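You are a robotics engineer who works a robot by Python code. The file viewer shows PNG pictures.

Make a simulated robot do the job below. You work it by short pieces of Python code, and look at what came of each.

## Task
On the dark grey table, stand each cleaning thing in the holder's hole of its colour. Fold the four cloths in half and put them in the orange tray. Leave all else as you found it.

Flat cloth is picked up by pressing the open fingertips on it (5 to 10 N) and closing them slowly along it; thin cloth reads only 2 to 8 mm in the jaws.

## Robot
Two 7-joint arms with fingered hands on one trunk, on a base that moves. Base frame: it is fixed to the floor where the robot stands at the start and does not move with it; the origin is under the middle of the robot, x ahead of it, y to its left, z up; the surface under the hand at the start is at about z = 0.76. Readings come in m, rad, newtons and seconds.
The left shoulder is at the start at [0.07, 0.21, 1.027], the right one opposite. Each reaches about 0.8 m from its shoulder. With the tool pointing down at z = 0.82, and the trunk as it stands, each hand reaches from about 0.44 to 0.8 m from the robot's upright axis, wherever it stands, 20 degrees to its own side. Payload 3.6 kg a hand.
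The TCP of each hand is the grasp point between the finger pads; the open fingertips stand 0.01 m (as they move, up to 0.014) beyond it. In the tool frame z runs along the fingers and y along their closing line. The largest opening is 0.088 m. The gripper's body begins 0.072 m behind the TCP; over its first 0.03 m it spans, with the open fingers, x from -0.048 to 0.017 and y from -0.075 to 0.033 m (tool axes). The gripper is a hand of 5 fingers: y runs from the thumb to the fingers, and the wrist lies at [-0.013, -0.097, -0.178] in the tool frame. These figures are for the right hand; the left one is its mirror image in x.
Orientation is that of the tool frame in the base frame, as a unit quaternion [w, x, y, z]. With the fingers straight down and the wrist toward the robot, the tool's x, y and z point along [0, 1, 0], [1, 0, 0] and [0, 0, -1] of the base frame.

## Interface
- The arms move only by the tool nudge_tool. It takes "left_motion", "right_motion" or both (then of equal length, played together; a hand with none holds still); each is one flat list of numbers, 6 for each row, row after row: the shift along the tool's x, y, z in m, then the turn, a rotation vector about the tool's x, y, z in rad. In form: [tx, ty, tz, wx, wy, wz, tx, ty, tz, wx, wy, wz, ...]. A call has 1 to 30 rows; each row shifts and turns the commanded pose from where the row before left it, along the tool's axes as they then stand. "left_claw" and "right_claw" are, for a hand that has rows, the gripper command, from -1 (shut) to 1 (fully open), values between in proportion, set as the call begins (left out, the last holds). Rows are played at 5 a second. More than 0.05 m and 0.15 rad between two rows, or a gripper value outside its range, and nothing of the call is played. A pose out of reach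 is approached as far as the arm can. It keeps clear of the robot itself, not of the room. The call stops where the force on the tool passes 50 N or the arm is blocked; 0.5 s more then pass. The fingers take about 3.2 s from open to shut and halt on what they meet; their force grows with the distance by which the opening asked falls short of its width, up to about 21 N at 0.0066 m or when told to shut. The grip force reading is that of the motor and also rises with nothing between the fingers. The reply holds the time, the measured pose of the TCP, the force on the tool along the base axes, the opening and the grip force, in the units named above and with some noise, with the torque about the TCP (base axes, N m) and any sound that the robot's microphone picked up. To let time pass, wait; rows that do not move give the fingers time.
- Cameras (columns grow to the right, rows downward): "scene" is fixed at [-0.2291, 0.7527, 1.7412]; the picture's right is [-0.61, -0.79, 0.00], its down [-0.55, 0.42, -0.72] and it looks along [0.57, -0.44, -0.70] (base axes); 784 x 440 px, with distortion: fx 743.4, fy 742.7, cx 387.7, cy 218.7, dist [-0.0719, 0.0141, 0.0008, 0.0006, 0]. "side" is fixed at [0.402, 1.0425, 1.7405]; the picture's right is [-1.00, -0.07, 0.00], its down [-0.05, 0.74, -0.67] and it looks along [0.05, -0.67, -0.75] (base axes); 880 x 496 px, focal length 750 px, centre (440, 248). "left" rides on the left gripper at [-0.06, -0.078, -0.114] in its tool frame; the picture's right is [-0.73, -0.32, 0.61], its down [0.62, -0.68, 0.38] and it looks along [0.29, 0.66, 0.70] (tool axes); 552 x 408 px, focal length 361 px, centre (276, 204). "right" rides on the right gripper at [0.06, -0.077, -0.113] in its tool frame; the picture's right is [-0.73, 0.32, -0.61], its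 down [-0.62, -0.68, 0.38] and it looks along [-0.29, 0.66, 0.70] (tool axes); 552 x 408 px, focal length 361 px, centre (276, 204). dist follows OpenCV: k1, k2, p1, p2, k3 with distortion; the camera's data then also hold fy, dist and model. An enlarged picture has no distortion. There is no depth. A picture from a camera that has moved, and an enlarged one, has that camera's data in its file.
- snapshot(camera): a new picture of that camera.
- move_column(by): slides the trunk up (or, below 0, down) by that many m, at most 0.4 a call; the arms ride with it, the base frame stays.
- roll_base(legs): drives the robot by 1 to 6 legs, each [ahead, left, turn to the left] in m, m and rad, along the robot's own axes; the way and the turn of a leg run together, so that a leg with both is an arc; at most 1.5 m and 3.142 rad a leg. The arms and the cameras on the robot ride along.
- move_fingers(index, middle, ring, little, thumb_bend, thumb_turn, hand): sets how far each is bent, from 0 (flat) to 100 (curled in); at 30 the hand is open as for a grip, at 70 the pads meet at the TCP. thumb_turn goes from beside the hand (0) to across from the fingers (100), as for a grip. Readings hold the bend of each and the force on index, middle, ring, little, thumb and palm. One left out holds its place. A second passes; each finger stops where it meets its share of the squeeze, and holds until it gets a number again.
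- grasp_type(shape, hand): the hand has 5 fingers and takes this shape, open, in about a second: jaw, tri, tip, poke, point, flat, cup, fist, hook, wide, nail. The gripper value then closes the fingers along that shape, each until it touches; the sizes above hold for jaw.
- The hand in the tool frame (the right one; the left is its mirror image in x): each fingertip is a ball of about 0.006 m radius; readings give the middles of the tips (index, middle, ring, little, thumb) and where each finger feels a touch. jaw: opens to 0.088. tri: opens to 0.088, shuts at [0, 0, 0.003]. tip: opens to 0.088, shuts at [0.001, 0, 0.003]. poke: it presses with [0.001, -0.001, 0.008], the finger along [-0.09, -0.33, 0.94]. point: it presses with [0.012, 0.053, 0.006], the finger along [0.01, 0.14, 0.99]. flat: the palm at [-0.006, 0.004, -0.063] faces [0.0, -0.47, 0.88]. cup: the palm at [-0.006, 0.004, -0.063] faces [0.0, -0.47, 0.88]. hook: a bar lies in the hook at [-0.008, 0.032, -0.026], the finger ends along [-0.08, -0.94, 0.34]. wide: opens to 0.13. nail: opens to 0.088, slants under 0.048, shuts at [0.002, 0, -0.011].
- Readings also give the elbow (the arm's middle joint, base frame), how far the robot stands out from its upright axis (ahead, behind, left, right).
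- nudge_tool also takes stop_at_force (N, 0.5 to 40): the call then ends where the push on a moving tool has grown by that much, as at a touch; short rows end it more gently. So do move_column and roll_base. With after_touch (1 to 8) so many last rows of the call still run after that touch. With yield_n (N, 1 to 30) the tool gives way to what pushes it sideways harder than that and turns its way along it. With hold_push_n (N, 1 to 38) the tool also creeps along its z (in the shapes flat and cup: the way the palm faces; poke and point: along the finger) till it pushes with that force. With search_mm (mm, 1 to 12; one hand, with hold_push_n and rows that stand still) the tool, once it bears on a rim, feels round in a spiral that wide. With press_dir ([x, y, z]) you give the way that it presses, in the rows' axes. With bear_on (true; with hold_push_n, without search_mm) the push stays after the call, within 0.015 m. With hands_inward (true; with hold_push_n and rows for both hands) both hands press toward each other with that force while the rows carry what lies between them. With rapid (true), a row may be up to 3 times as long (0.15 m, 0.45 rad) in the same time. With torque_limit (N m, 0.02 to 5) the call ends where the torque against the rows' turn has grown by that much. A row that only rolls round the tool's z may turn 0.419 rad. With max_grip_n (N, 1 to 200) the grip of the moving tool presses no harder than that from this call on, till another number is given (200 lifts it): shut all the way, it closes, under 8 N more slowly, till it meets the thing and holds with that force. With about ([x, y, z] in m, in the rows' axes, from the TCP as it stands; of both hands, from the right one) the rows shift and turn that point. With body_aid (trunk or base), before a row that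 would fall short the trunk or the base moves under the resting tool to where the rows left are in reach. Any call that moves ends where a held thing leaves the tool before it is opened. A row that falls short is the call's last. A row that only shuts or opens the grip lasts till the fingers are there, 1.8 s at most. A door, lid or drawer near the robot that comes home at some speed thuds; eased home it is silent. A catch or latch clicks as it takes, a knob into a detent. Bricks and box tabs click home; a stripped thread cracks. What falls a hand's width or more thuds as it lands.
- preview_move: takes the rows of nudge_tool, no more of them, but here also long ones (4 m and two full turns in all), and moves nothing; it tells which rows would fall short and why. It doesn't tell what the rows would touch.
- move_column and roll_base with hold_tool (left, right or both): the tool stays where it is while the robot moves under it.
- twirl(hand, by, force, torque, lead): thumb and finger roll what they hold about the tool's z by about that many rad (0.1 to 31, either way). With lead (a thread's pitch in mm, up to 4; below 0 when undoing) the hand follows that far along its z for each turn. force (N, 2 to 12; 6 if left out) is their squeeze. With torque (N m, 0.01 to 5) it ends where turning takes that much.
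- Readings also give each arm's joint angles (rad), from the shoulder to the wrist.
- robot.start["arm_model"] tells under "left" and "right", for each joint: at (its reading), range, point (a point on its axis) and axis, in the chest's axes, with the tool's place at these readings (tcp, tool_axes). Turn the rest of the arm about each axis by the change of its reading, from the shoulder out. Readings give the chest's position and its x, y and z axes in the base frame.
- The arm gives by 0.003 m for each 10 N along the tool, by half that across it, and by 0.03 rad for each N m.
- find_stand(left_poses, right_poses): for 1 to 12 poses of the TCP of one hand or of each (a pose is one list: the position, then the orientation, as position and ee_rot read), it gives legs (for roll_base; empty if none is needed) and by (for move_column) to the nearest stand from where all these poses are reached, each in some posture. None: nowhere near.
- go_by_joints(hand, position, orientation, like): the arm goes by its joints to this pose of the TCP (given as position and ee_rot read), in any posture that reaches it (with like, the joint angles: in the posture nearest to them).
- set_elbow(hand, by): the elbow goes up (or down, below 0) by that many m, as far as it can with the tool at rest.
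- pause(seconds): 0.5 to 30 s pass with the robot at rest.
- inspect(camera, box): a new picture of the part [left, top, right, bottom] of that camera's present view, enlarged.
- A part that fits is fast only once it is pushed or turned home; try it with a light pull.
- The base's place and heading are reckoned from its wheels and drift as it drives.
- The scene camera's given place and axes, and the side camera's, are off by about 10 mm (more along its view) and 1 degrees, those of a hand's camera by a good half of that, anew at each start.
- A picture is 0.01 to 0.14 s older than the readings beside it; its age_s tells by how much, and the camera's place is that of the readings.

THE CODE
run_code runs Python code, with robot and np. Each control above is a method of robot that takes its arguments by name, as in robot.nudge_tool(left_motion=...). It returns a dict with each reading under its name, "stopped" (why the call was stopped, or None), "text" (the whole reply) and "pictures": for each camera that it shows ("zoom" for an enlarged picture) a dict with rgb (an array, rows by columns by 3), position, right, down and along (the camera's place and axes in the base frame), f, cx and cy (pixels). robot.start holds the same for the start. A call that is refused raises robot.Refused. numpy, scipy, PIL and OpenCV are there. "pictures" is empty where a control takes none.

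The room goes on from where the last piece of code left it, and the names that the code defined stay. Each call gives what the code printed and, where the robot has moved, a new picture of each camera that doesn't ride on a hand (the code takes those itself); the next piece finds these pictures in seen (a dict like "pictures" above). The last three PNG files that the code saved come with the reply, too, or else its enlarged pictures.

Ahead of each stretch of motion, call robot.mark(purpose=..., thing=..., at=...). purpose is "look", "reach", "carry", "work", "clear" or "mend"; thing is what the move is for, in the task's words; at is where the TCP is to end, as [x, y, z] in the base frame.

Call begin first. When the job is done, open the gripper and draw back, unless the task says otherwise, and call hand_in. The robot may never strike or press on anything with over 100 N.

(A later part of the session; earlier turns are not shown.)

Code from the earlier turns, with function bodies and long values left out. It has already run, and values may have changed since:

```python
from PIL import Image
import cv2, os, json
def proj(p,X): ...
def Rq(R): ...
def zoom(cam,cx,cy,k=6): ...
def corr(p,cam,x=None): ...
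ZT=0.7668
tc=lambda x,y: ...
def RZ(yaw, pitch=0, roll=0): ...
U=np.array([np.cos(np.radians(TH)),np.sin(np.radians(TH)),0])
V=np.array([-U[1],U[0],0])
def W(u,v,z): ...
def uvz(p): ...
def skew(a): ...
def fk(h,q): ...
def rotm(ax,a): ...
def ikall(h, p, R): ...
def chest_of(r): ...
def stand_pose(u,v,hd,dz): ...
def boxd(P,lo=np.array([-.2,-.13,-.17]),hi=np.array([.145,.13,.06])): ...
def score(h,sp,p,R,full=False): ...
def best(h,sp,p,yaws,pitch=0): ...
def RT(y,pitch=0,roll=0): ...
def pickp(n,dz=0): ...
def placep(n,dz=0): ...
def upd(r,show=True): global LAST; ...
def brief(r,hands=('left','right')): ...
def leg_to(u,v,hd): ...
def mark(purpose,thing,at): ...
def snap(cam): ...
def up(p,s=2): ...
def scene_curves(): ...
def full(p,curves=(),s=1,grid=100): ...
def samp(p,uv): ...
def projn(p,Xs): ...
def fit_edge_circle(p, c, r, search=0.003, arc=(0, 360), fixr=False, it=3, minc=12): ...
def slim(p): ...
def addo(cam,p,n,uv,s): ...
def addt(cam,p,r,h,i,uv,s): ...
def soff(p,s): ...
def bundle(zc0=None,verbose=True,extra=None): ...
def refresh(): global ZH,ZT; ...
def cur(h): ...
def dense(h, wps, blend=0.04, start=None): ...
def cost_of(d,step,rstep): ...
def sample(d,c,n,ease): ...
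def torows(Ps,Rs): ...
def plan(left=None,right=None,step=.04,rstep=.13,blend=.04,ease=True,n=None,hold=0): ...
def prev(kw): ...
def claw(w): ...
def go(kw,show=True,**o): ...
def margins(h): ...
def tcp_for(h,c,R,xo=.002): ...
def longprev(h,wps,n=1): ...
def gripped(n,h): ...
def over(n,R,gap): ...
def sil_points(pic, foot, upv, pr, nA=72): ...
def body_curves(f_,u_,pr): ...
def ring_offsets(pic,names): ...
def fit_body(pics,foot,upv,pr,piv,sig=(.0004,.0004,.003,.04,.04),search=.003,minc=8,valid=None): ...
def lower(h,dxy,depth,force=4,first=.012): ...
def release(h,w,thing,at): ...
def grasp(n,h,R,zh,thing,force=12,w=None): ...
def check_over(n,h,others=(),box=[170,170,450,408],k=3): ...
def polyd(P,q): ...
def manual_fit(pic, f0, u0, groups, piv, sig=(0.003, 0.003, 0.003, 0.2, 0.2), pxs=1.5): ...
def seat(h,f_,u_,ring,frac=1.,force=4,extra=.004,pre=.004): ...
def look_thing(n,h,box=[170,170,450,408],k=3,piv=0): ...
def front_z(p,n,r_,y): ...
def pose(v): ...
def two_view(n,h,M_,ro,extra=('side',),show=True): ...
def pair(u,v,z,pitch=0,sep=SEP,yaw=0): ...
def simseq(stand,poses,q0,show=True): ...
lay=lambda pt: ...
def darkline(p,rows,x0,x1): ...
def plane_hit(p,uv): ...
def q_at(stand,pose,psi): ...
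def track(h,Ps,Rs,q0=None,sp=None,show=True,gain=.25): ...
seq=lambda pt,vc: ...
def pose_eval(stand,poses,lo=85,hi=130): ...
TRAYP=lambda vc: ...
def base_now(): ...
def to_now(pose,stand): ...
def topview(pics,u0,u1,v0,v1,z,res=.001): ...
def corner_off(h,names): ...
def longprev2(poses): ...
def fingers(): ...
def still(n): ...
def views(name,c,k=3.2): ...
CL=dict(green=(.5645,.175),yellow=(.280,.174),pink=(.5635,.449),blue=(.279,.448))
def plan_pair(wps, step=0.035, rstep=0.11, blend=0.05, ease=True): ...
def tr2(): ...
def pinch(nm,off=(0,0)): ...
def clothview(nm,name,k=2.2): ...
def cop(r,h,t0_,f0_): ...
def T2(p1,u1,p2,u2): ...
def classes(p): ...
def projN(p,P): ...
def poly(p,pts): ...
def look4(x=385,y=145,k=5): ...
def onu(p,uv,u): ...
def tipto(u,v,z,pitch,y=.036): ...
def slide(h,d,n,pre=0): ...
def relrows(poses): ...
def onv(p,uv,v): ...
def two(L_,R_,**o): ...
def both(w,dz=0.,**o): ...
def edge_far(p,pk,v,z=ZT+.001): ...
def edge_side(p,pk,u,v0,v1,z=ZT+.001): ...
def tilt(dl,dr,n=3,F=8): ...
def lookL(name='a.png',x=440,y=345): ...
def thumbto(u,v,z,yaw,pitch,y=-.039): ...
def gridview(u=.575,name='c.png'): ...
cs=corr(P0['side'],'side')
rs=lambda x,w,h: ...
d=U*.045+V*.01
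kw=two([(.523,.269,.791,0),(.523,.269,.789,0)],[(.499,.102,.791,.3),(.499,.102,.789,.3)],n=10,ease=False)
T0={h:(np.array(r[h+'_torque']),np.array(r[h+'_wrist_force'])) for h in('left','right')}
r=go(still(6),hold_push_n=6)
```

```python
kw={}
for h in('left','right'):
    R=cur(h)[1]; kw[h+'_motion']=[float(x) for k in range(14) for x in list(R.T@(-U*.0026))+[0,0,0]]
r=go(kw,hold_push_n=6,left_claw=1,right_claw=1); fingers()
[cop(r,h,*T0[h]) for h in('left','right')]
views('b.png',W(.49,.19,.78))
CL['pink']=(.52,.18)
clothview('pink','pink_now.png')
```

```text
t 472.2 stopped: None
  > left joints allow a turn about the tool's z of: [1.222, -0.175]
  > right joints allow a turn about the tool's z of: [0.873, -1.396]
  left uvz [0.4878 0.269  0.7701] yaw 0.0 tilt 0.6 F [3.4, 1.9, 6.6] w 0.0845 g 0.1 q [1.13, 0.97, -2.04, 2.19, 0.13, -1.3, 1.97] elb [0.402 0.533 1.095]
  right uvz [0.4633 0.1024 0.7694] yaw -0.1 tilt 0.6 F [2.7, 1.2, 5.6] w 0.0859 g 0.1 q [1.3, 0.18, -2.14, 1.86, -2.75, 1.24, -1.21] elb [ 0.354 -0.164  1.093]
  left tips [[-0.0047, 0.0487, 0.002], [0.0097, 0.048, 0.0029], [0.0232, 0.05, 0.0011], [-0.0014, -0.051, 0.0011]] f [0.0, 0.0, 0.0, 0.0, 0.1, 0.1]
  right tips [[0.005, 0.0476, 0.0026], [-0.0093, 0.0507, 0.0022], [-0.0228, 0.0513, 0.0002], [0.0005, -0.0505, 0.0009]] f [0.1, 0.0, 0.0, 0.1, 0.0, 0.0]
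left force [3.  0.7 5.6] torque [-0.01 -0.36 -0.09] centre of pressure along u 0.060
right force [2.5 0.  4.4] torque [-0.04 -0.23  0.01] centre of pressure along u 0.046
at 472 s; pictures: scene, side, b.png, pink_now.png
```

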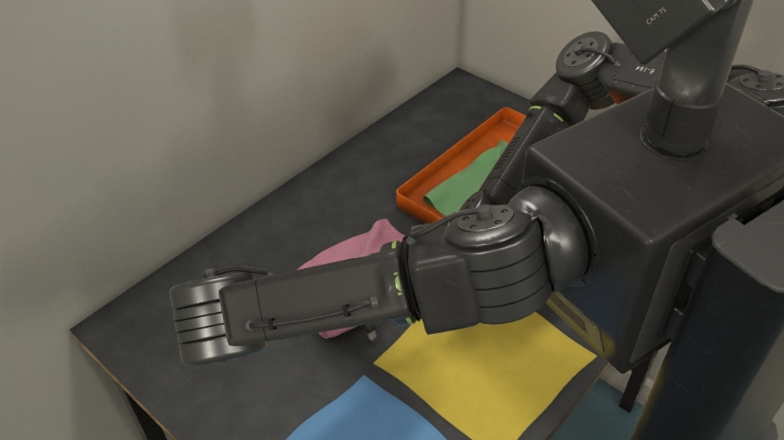

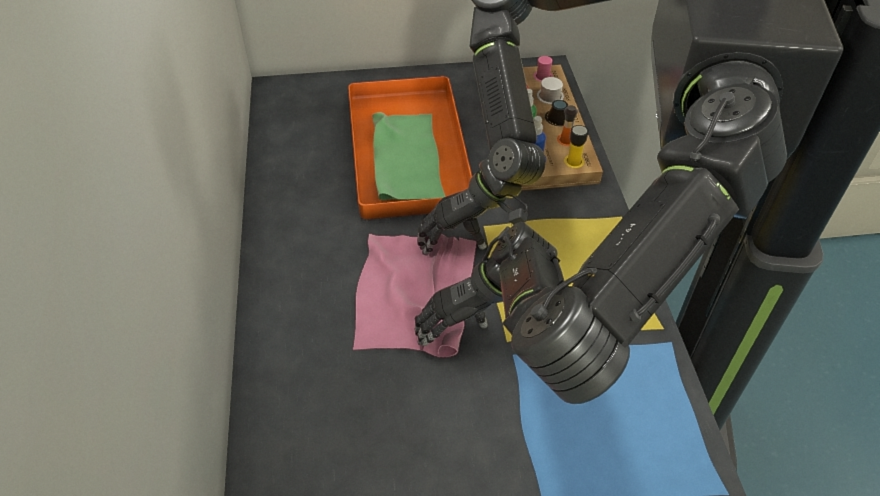

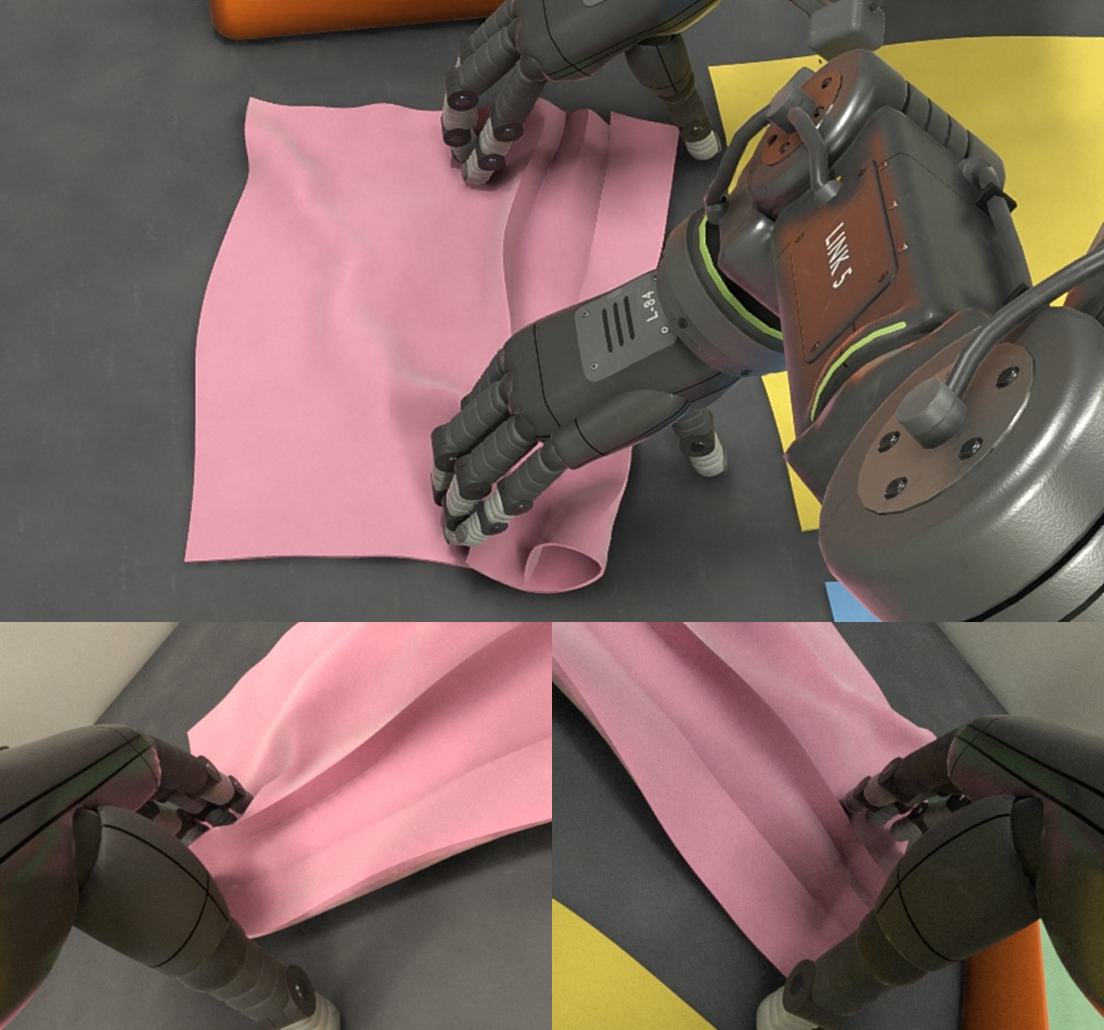

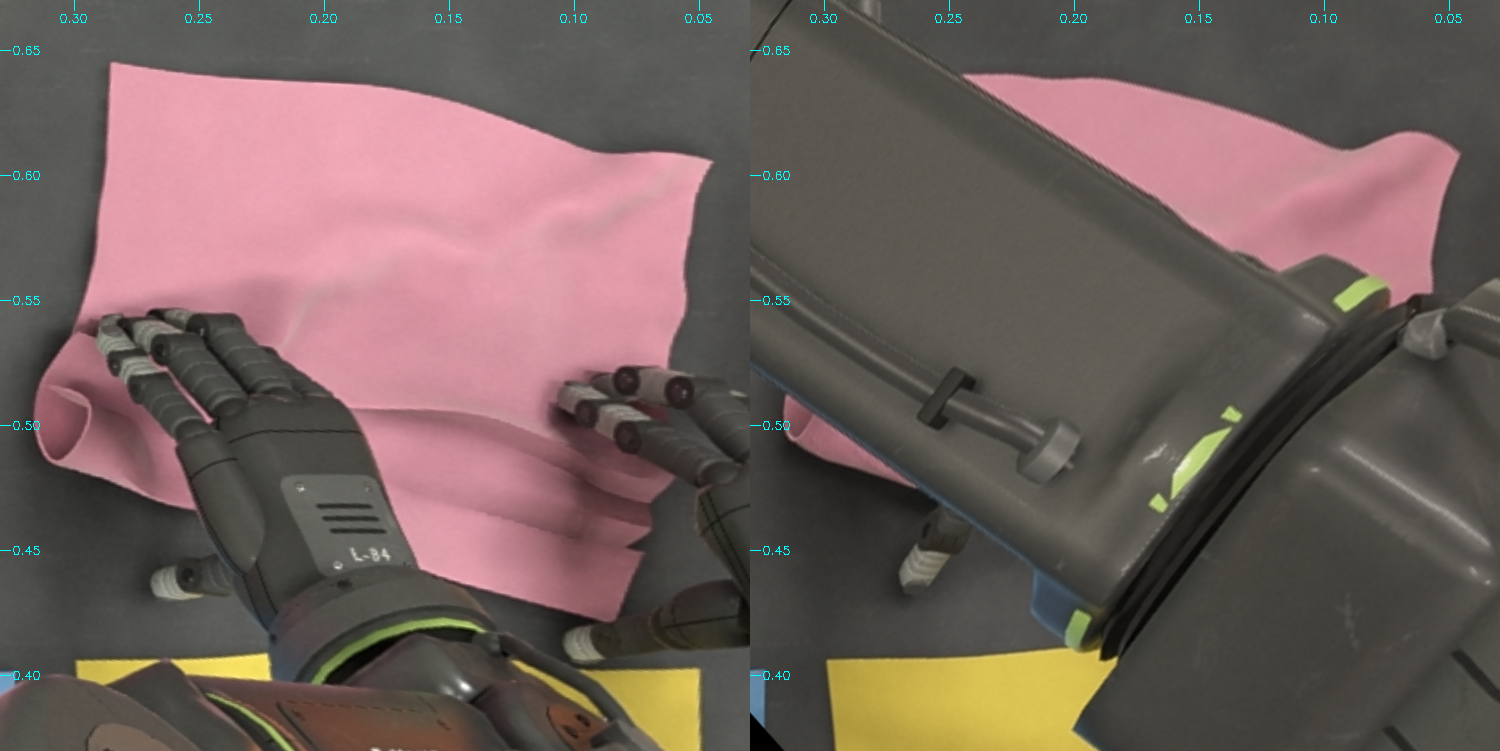

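```python
mark('reach','pink cloth',W(.511,.182,.797))
go(two([(.488,.269,.79,0)],[(.464,.102,.79,.3)],n=2,ease=False),show=False)
kw=plan(left=[(W(.532,.268,.80),RT(-10,1.2))],right=[(W(.494,.094,.80),RT(-10,.6))],n=7)
if prev(kw):
    r=go(kw,left_claw=claw(.038),right_claw=claw(.044))
    views('b.png',W(.50,.19,.78))
    clothview('pink','pink_now.png')
    uv=proj(cs,W(.52,.275,.767)); a=zoom('side',uv[0],uv[1],8)['rgb']
    uv=proj(cs,W(.485,.08,.767)); b=zoom('side',uv[0],uv[1],8)['rgb']
    c=zoom('left',320,300,1.8)['rgb']; d=zoom('right',240,300,1.8)['rgb']
    Image.fromarray(np.vstack([np.hstack([rs(a,880,496),rs(b,880,496)]),np.hstack([rs(c,880,650),rs(d,880,650)])])).save('a.png')
```

```text
preview 7 rows: ['every row is in reach']
t 476.7 stopped: None
  > left joints allow a turn about the tool's z of: [0.873, -1.396]
  > right joints allow a turn about the tool's z of: [1.396, -1.571]
  left uvz [0.5324 0.2687 0.7996] yaw -10.1 tilt 0.9 F [0.0, 1.0, 0.5] w 0.0378 g 0.0 q [1.25, 1.05, -2.0, 2.15, 0.24, -1.07, 1.71] elb [0.397 0.55  1.123]
  right uvz [0.4934 0.094  0.7999] yaw -9.6 tilt 0.2 F [-0.1, 0.1, 0.9] w 0.0439 g 0.1 q [1.35, 0.17, -2.05, 1.82, -2.61, 1.32, -1.19] elb [ 0.36  -0.162  1.109]
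at 477 s; pictures: scene, side, b.png, pink_now.png, a.png
```

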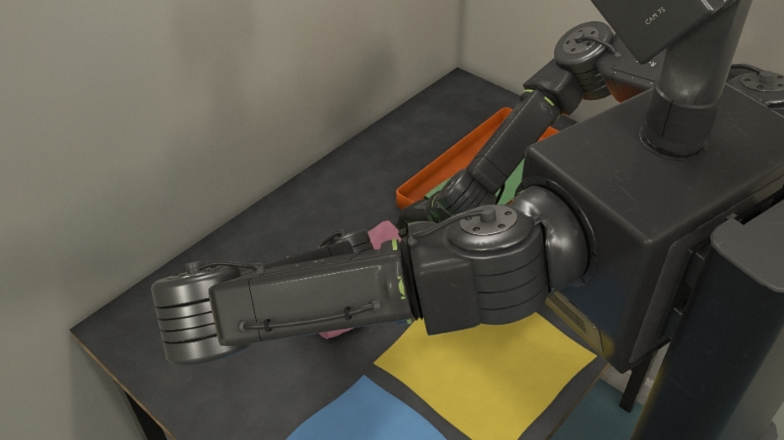

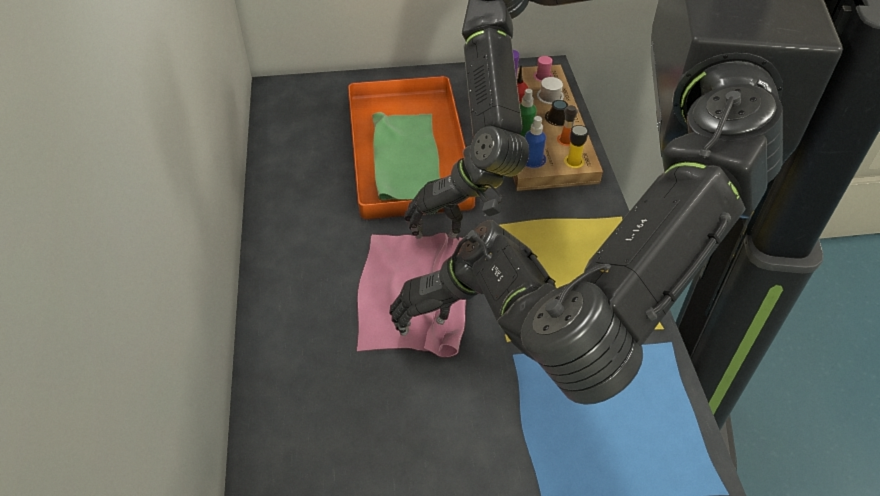

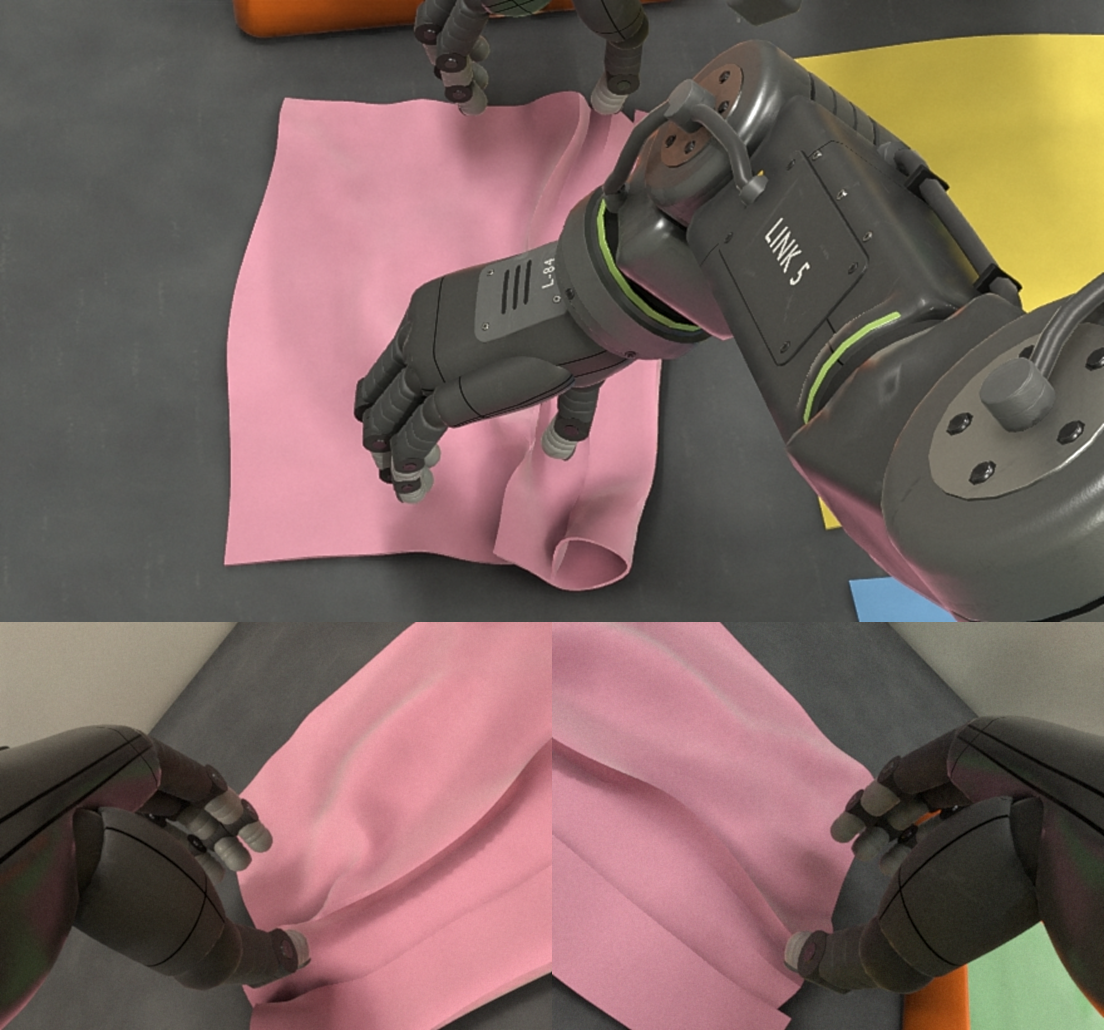

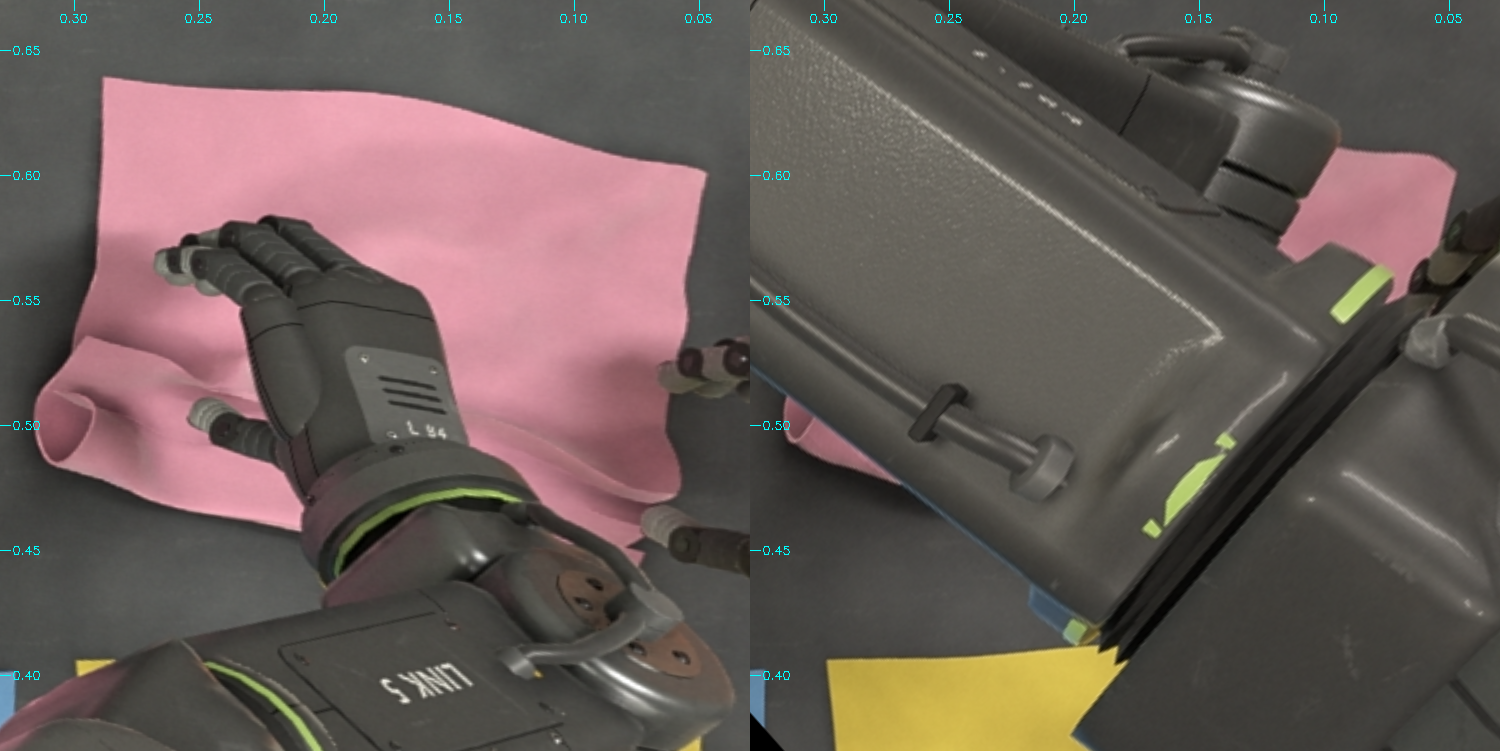

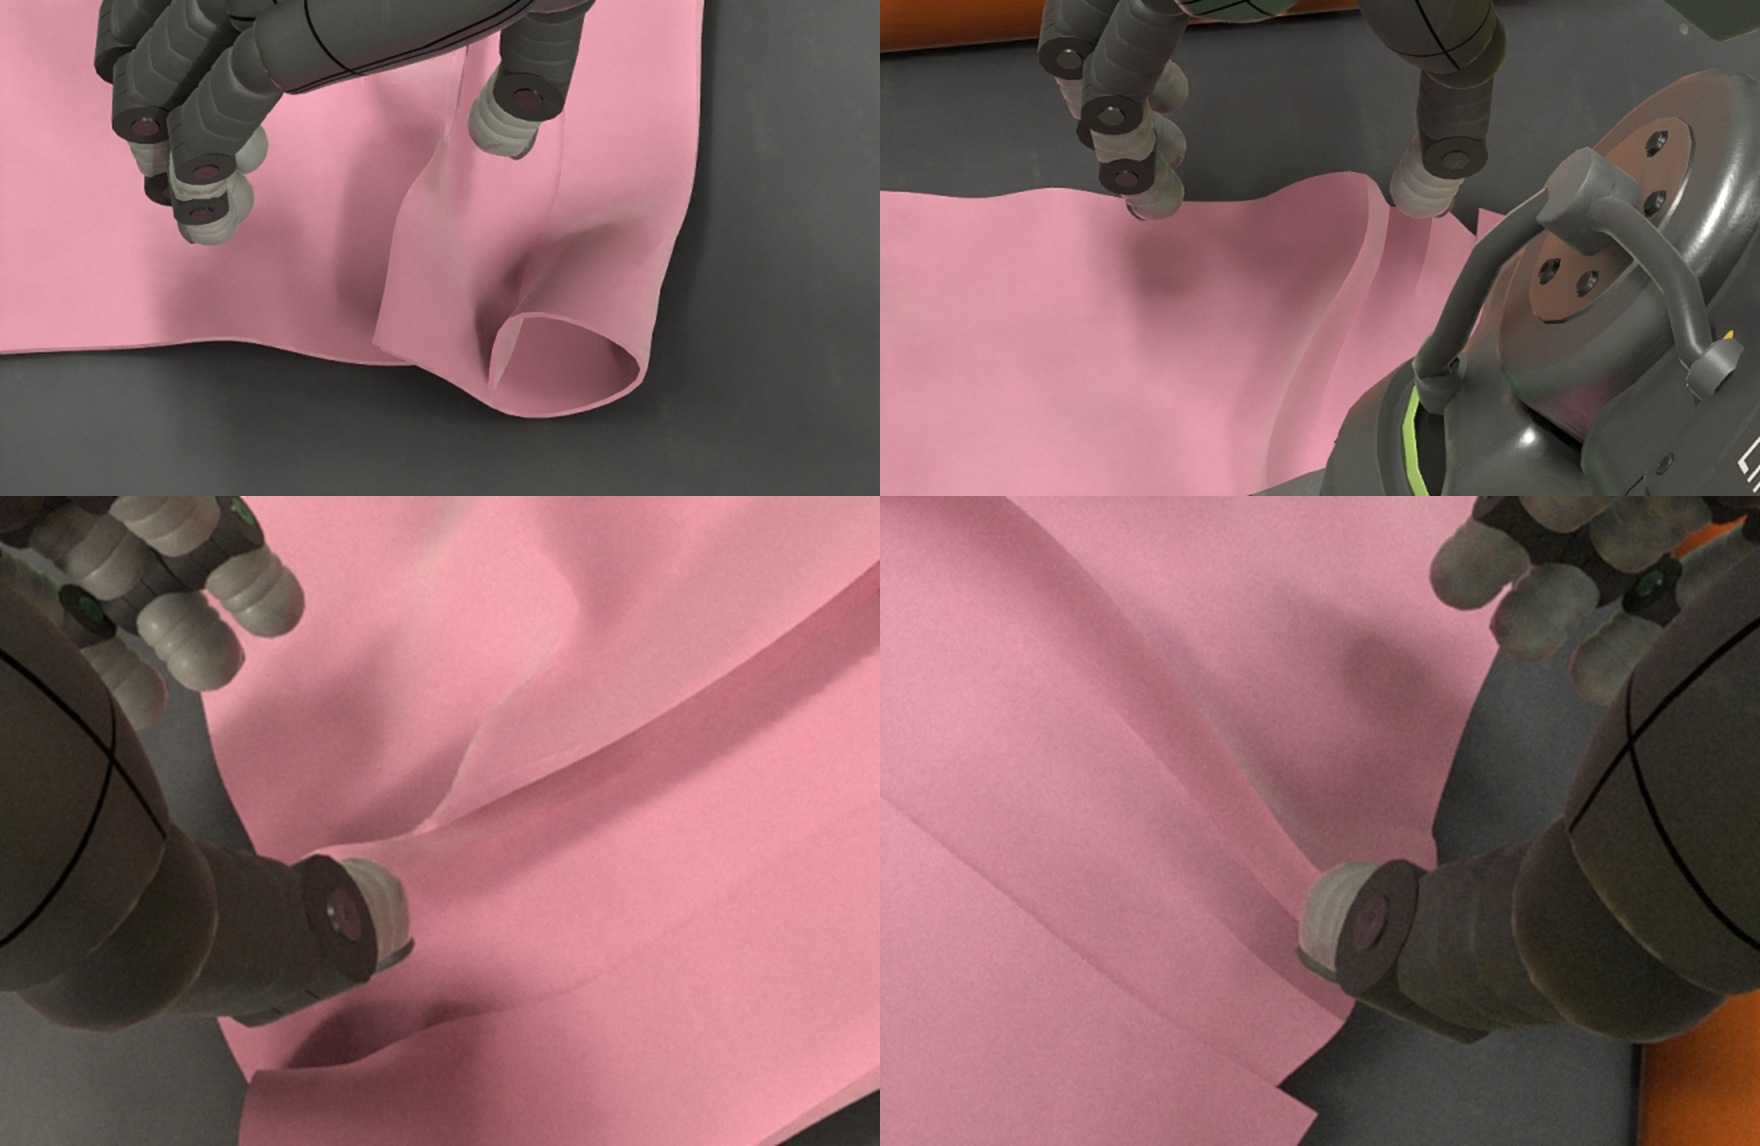

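```python
def overlay(tg,ws,name='a.png'):
    ims=[]
    pts={}
    for h in('left','right'):
        p,R=tg[h]; s=-1 if h=='left' else 1; y=ws[h]/2+.006
        pts[h]=[p+R@np.array(q) for q in([.005*s,y,.009],[-.009*s,y,.009],[0,-y,.009])]
    row=[]
    for h in('left','right'):
        uv=proj(cs,tg[h][0]); z=corr(zoom('side',uv[0],uv[1],8),'side'); im=z['rgb'].copy()
        for q in pts[h]:
            q=q.copy(); q[2]=ZT; cv2.circle(im,tuple(np.int32(proj(z,q))),10,(0,255,255),2)
        row.append(rs(im,880,496))
    ims.append(np.hstack(row)); row=[]
    for h in('left','right'):
        z=snap(h); im=rs(z['rgb'],880,650).copy()
        for q in pts[h]:
            q=q.copy(); q[2]=.763; cv2.circle(im,tuple(np.int32(np.array(proj(z,q))*880/552)),8,(0,255,255),2)
        row.append(im)
    ims.append(np.hstack(row)); Image.fromarray(np.vstack(ims)).save(name)
tg={'left':(W(.529,.266,.772),RT(-12,1.2)),'right':(W(.494,.098,.772),RT(-12,.6))}; ws={'left':.028,'right':.048}
overlay(tg,ws)
```

```text
at 477 s; pictures: a.png
```

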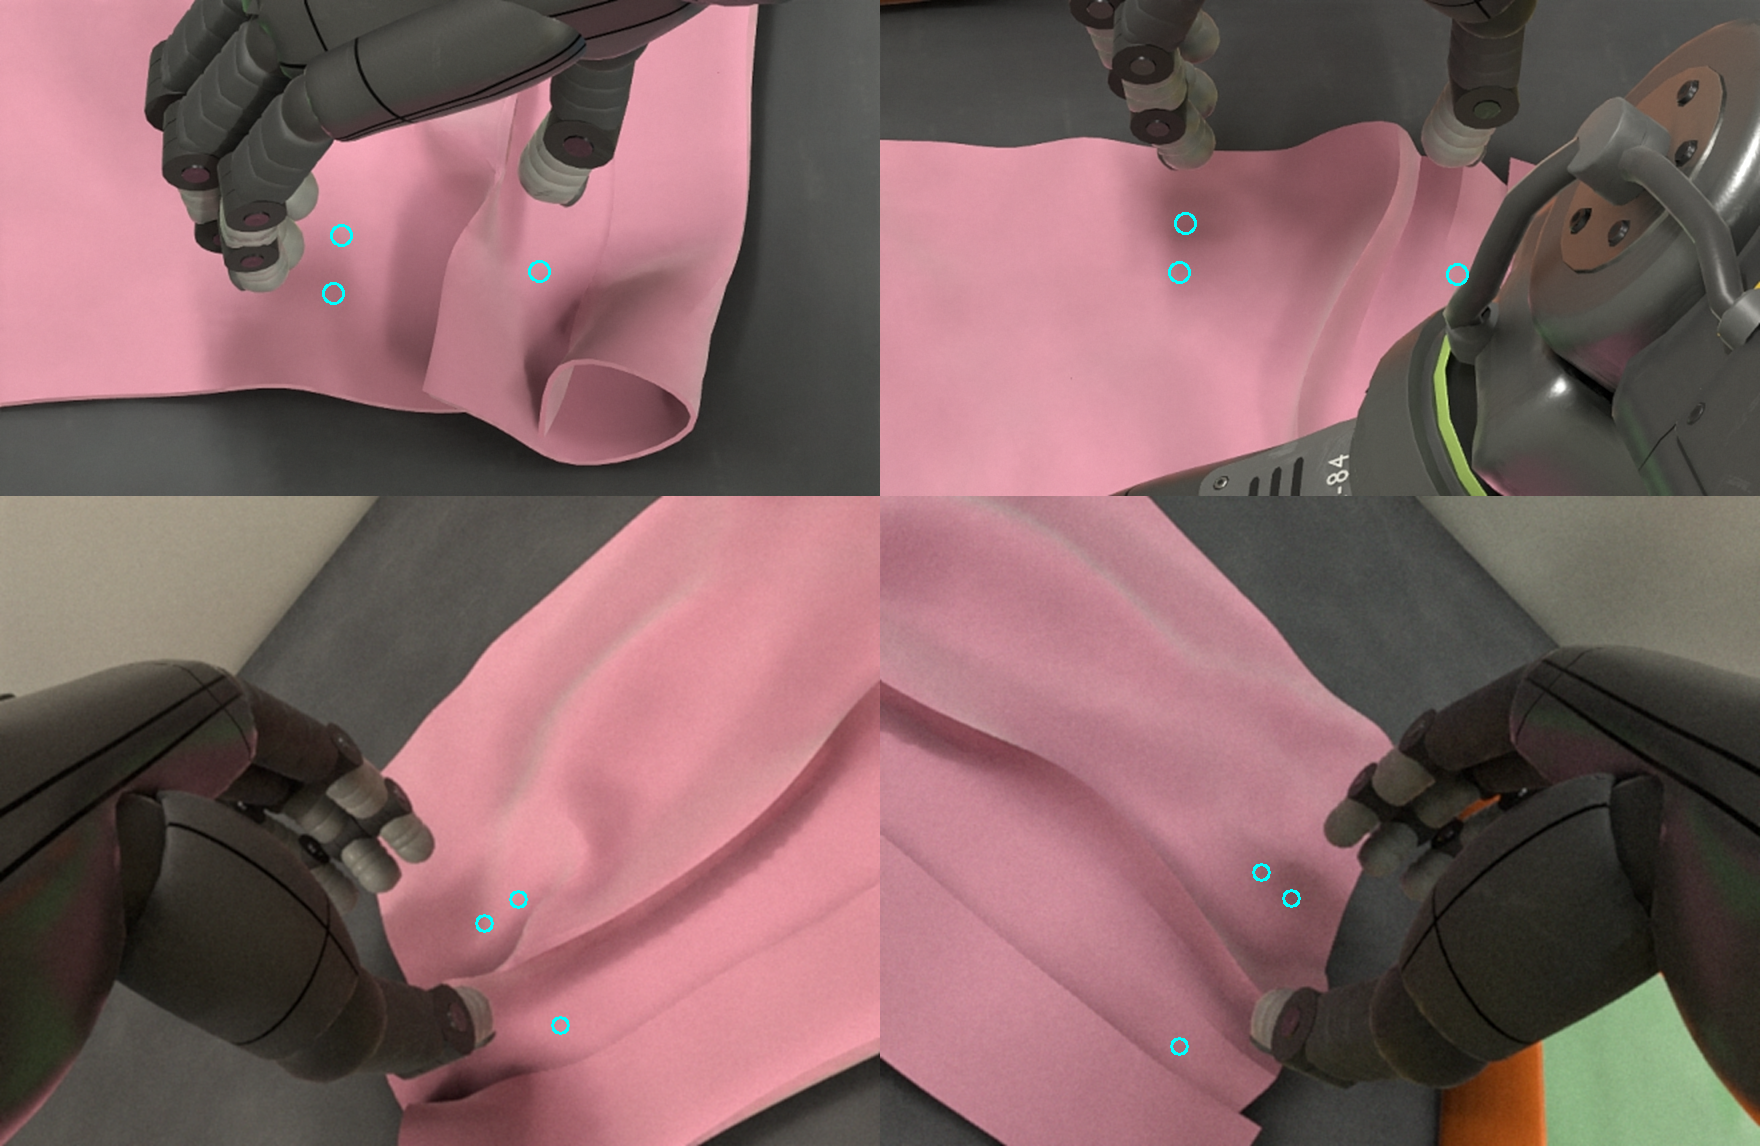

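```python
mark('reach','pink cloth',W(.511,.182,.771))
kw=plan(left=[(W(.528,.266,.776),RT(-12,1.6))],right=[(W(.494,.098,.776),RT(-12,1.0))],n=4,hold=1)
r=go(kw,left_claw=claw(.03),right_claw=claw(.048),show=False); fingers()
T0={h:(np.array(r[h+'_torque']),np.array(r[h+'_wrist_force'])) for h in('left','right')}
mark('work','pink cloth',W(.511,.182,.77))
r=go(still(7),hold_push_n=8); fingers()
[cop(r,h,*T0[h]) for h in('left','right')]
views('b.png',W(.50,.19,.78))
```

```text
left tips [[-0.0048, 0.0211, 0.0045], [0.0088, 0.0212, 0.0025], [0.0235, 0.0216, -0.0002], [-0.0007, -0.0208, 0.0036]] f [0.1, 0.0, 0.1, 0.0, 0.0, 0.0]
  right tips [[0.0049, 0.0311, 0.0025], [-0.0092, 0.0288, 0.0031], [-0.0223, 0.0302, 0.0006], [0.0, -0.0304, 0.0008]] f [0.1, 0.0, 0.1, 0.0, 0.0, 0.1]
t 480.0 stopped: None
  > left joints allow a turn about the tool's z of: [1.047, -1.222]
  > right joints allow a turn about the tool's z of: [1.396, -1.571]
  left uvz [0.5278 0.2653 0.771 ] yaw -12.1 tilt 1.5 F [0.0, 0.5, 6.7] w 0.0303 g 0.1 q [1.2, 1.01, -2.04, 2.09, 0.14, -1.03, 1.76] elb [0.401 0.54  1.109]
  right uvz [0.4944 0.0981 0.7706] yaw -12.2 tilt 1.0 F [1.0, 0.1, 7.6] w 0.0468 g 0.1 q [1.28, 0.13, -2.08, 1.73, -2.66, 1.32, -1.14] elb [ 0.358 -0.149  1.087]
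  left tips [[-0.0048, 0.0211, 0.0045], [0.0084, 0.0211, 0.0044], [0.0235, 0.0216, -0.0002], [-0.0002, -0.0219, 0.0021]] f [0.0, 0.0, 0.0, 0.0, 0.1, 0.1]
  right tips [[0.0049, 0.0311, 0.0025], [-0.0092, 0.0288, 0.0031], [-0.0223, 0.0302, 0.0006], [0.0, -0.0304, 0.0008]] f [0.0, 0.1, 0.1, 0.0, 0.0, 0.0]
left force [-0.2 -0.3  6.3] torque [0.05 0.14 0.01] centre of pressure along u -0.023
right force [ 0.8 -0.2  6.3] torque [0.06 0.24 0.01] centre of pressure along u -0.040
at 480 s; pictures: scene, side, b.png
```

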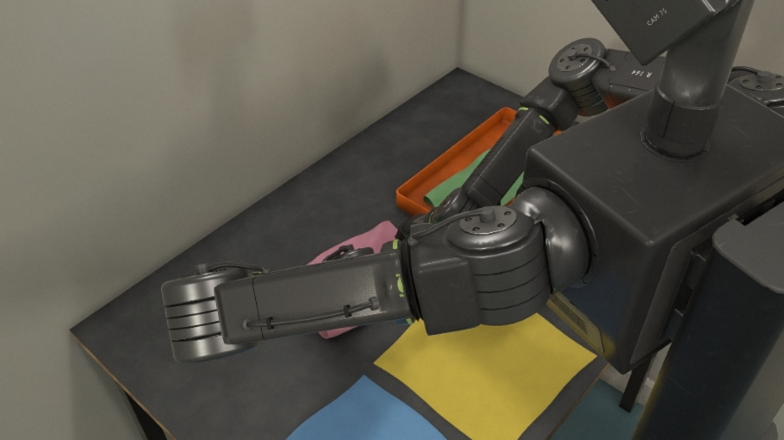

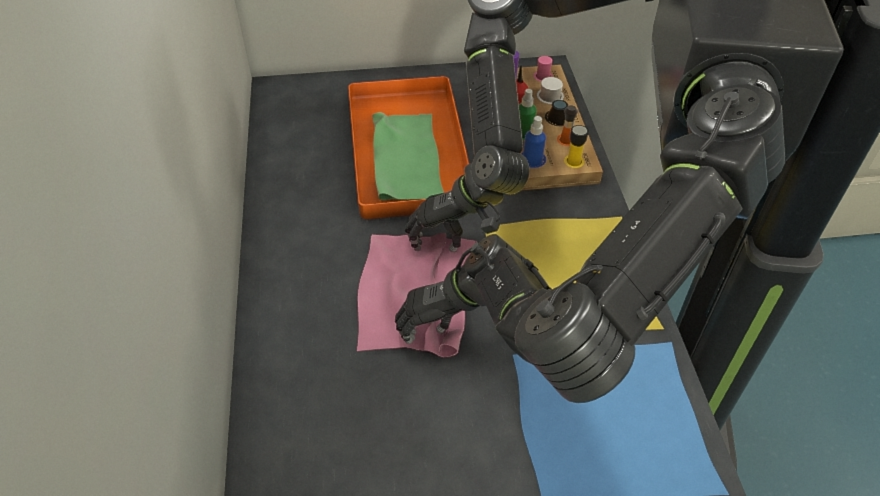

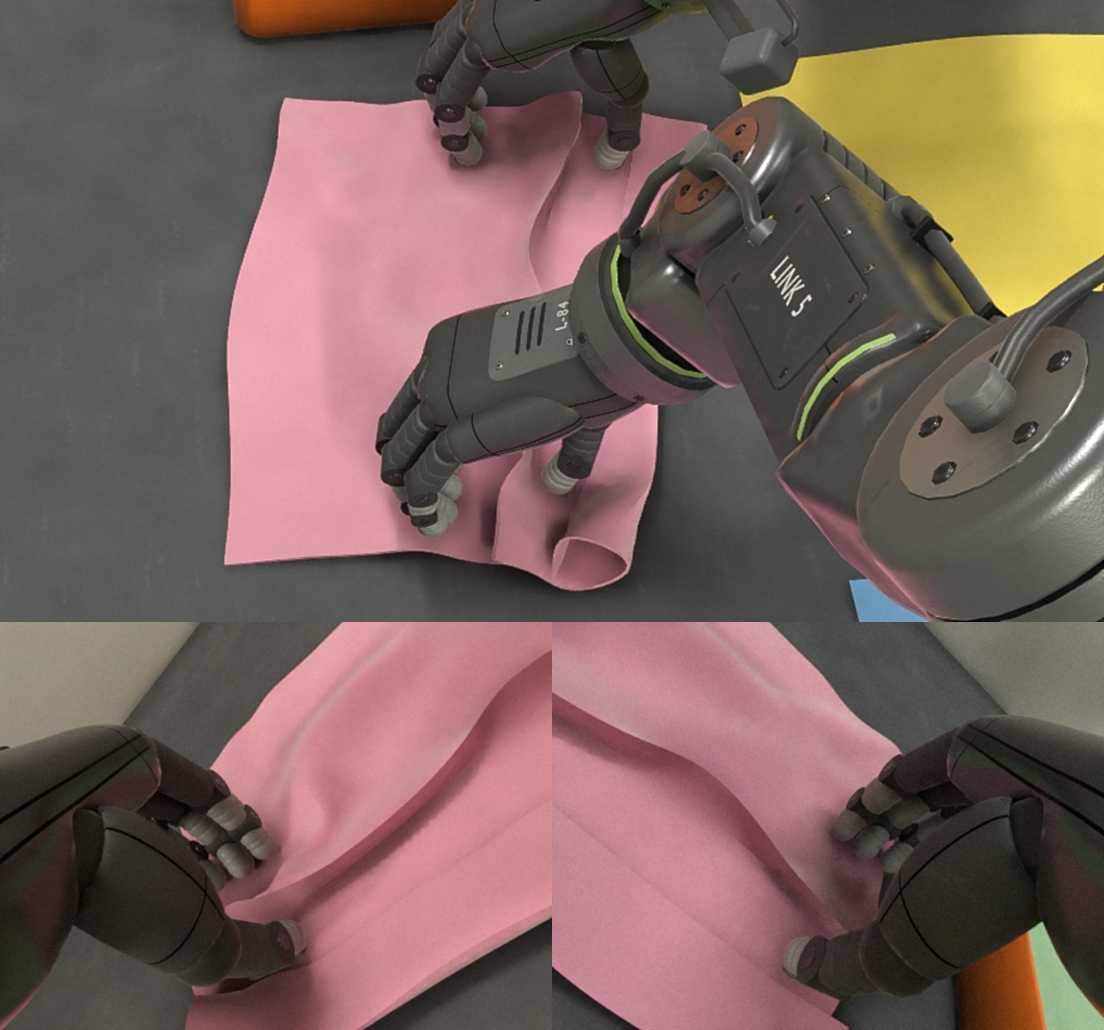

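```python
print(tilt(-1.1,-.7,n=3,F=9)); fingers()
```

```text
t 481.4 stopped: None
  > left joints allow a turn about the tool's z of: [1.047, -1.396]
  > right joints allow a turn about the tool's z of: [1.396, -1.571]
  left uvz [0.5283 0.2652 0.7705] yaw -12.1 tilt 0.7 F [0.6, 0.2, 10.6] w 0.0308 g 0.1 q [1.21, 1.0, -2.04, 2.08, 0.17, -1.01, 1.75] elb [0.402 0.54  1.11 ]
  right uvz [0.4945 0.098  0.77  ] yaw -12.1 tilt 0.6 F [1.5, 0.2, 8.4] w 0.0472 g 0.1 q [1.28, 0.13, -2.08, 1.73, -2.65, 1.31, -1.15] elb [ 0.358 -0.149  1.087]
left force [ 0.4 -0.7 10.2] torque [0.14 0.12 0.07] centre of pressure along u -0.012
right force [ 1.3 -0.2  7.1] torque [-0.04  0.14  0.  ] centre of pressure along u -0.022
[np.float64(-0.011687259789961334), np.float64(-0.02152241944564524)]
  left tips [[-0.0048, 0.0218, 0.0033], [0.0095, 0.0213, 0.0025], [0.0235, 0.0216, -0.0002], [-0.0002, -0.0219, 0.0021]] f [0.0, 0.0, 0.0, 0.0, 0.0, 0.0]
  right tips [[0.0049, 0.0311, 0.0025], [-0.0092, 0.0288, 0.0031], [-0.0223, 0.0302, 0.0006], [0.0005, -0.0299, 0.0023]] f [0.1, 0.0, 0.0, 0.0, 0.0, 0.0]
at 481 s; pictures: scene, side
```

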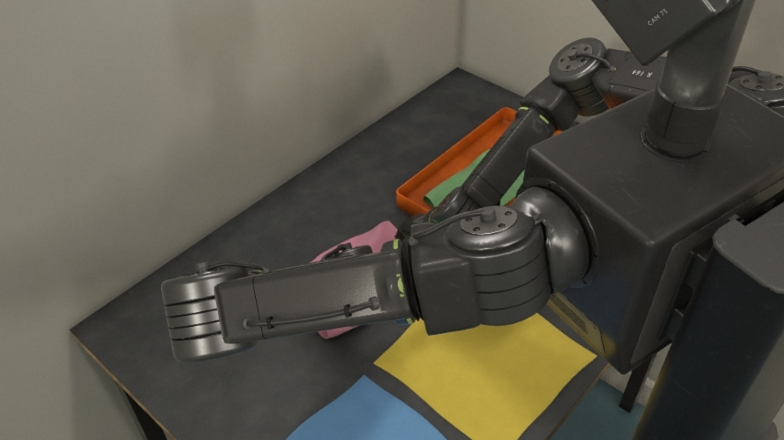

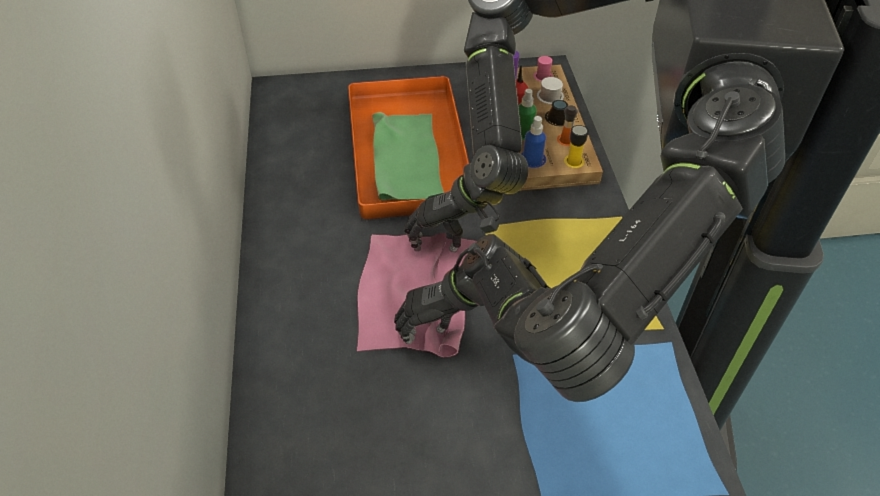

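```python
rw=lambda d,n:[0,0,0,-np.radians(d),0,0]+[0.]*6*n
r=go(dict(left_motion=rw(-.15,8),right_motion=rw(-.4,8)),hold_push_n=9,left_claw=-1,right_claw=-1,max_grip_n=200); fingers()
views('b.png',W(.50,.19,.78))
clothview('pink','pink_now.png')
```

```text
t 483.9 stopped: None
  > left joints allow a turn about the tool's z of: [1.047, -1.396]
  > right joints allow a turn about the tool's z of: [1.396, -1.571]
  left uvz [0.5277 0.2657 0.7708] yaw -12.1 tilt 0.4 F [0.3, 0.7, 7.4] w 0.0004 g 20.3 q [1.21, 1.0, -2.04, 2.08, 0.18, -1.02, 1.74] elb [0.403 0.54  1.111]
  right uvz [0.4935 0.0986 0.7712] yaw -12.1 tilt 0.1 F [-1.3, 0.5, 8.5] w 0.0017 g 19.2 q [1.28, 0.13, -2.07, 1.73, -2.64, 1.31, -1.16] elb [ 0.358 -0.149  1.088]
  left tips [[-0.0035, 0.0078, 0.0038], [0.0068, 0.0011, 0.0037], [0.0232, -0.0004, -0.0001], [-0.003, -0.0032, 0.0004]] f [0.1, 0.1, 0.1, 0.0, 0.0, 0.0]
  right tips [[0.005, 0.0094, 0.0031], [-0.0087, 0.0075, 0.0042], [-0.0231, -0.0004, 0.0008], [-0.001, -0.0083, 0.0035]] f [0.1, 0.0, 0.1, 0.1, 0.0, 0.1]
at 484 s; pictures: scene, side, b.png, pink_now.png
```

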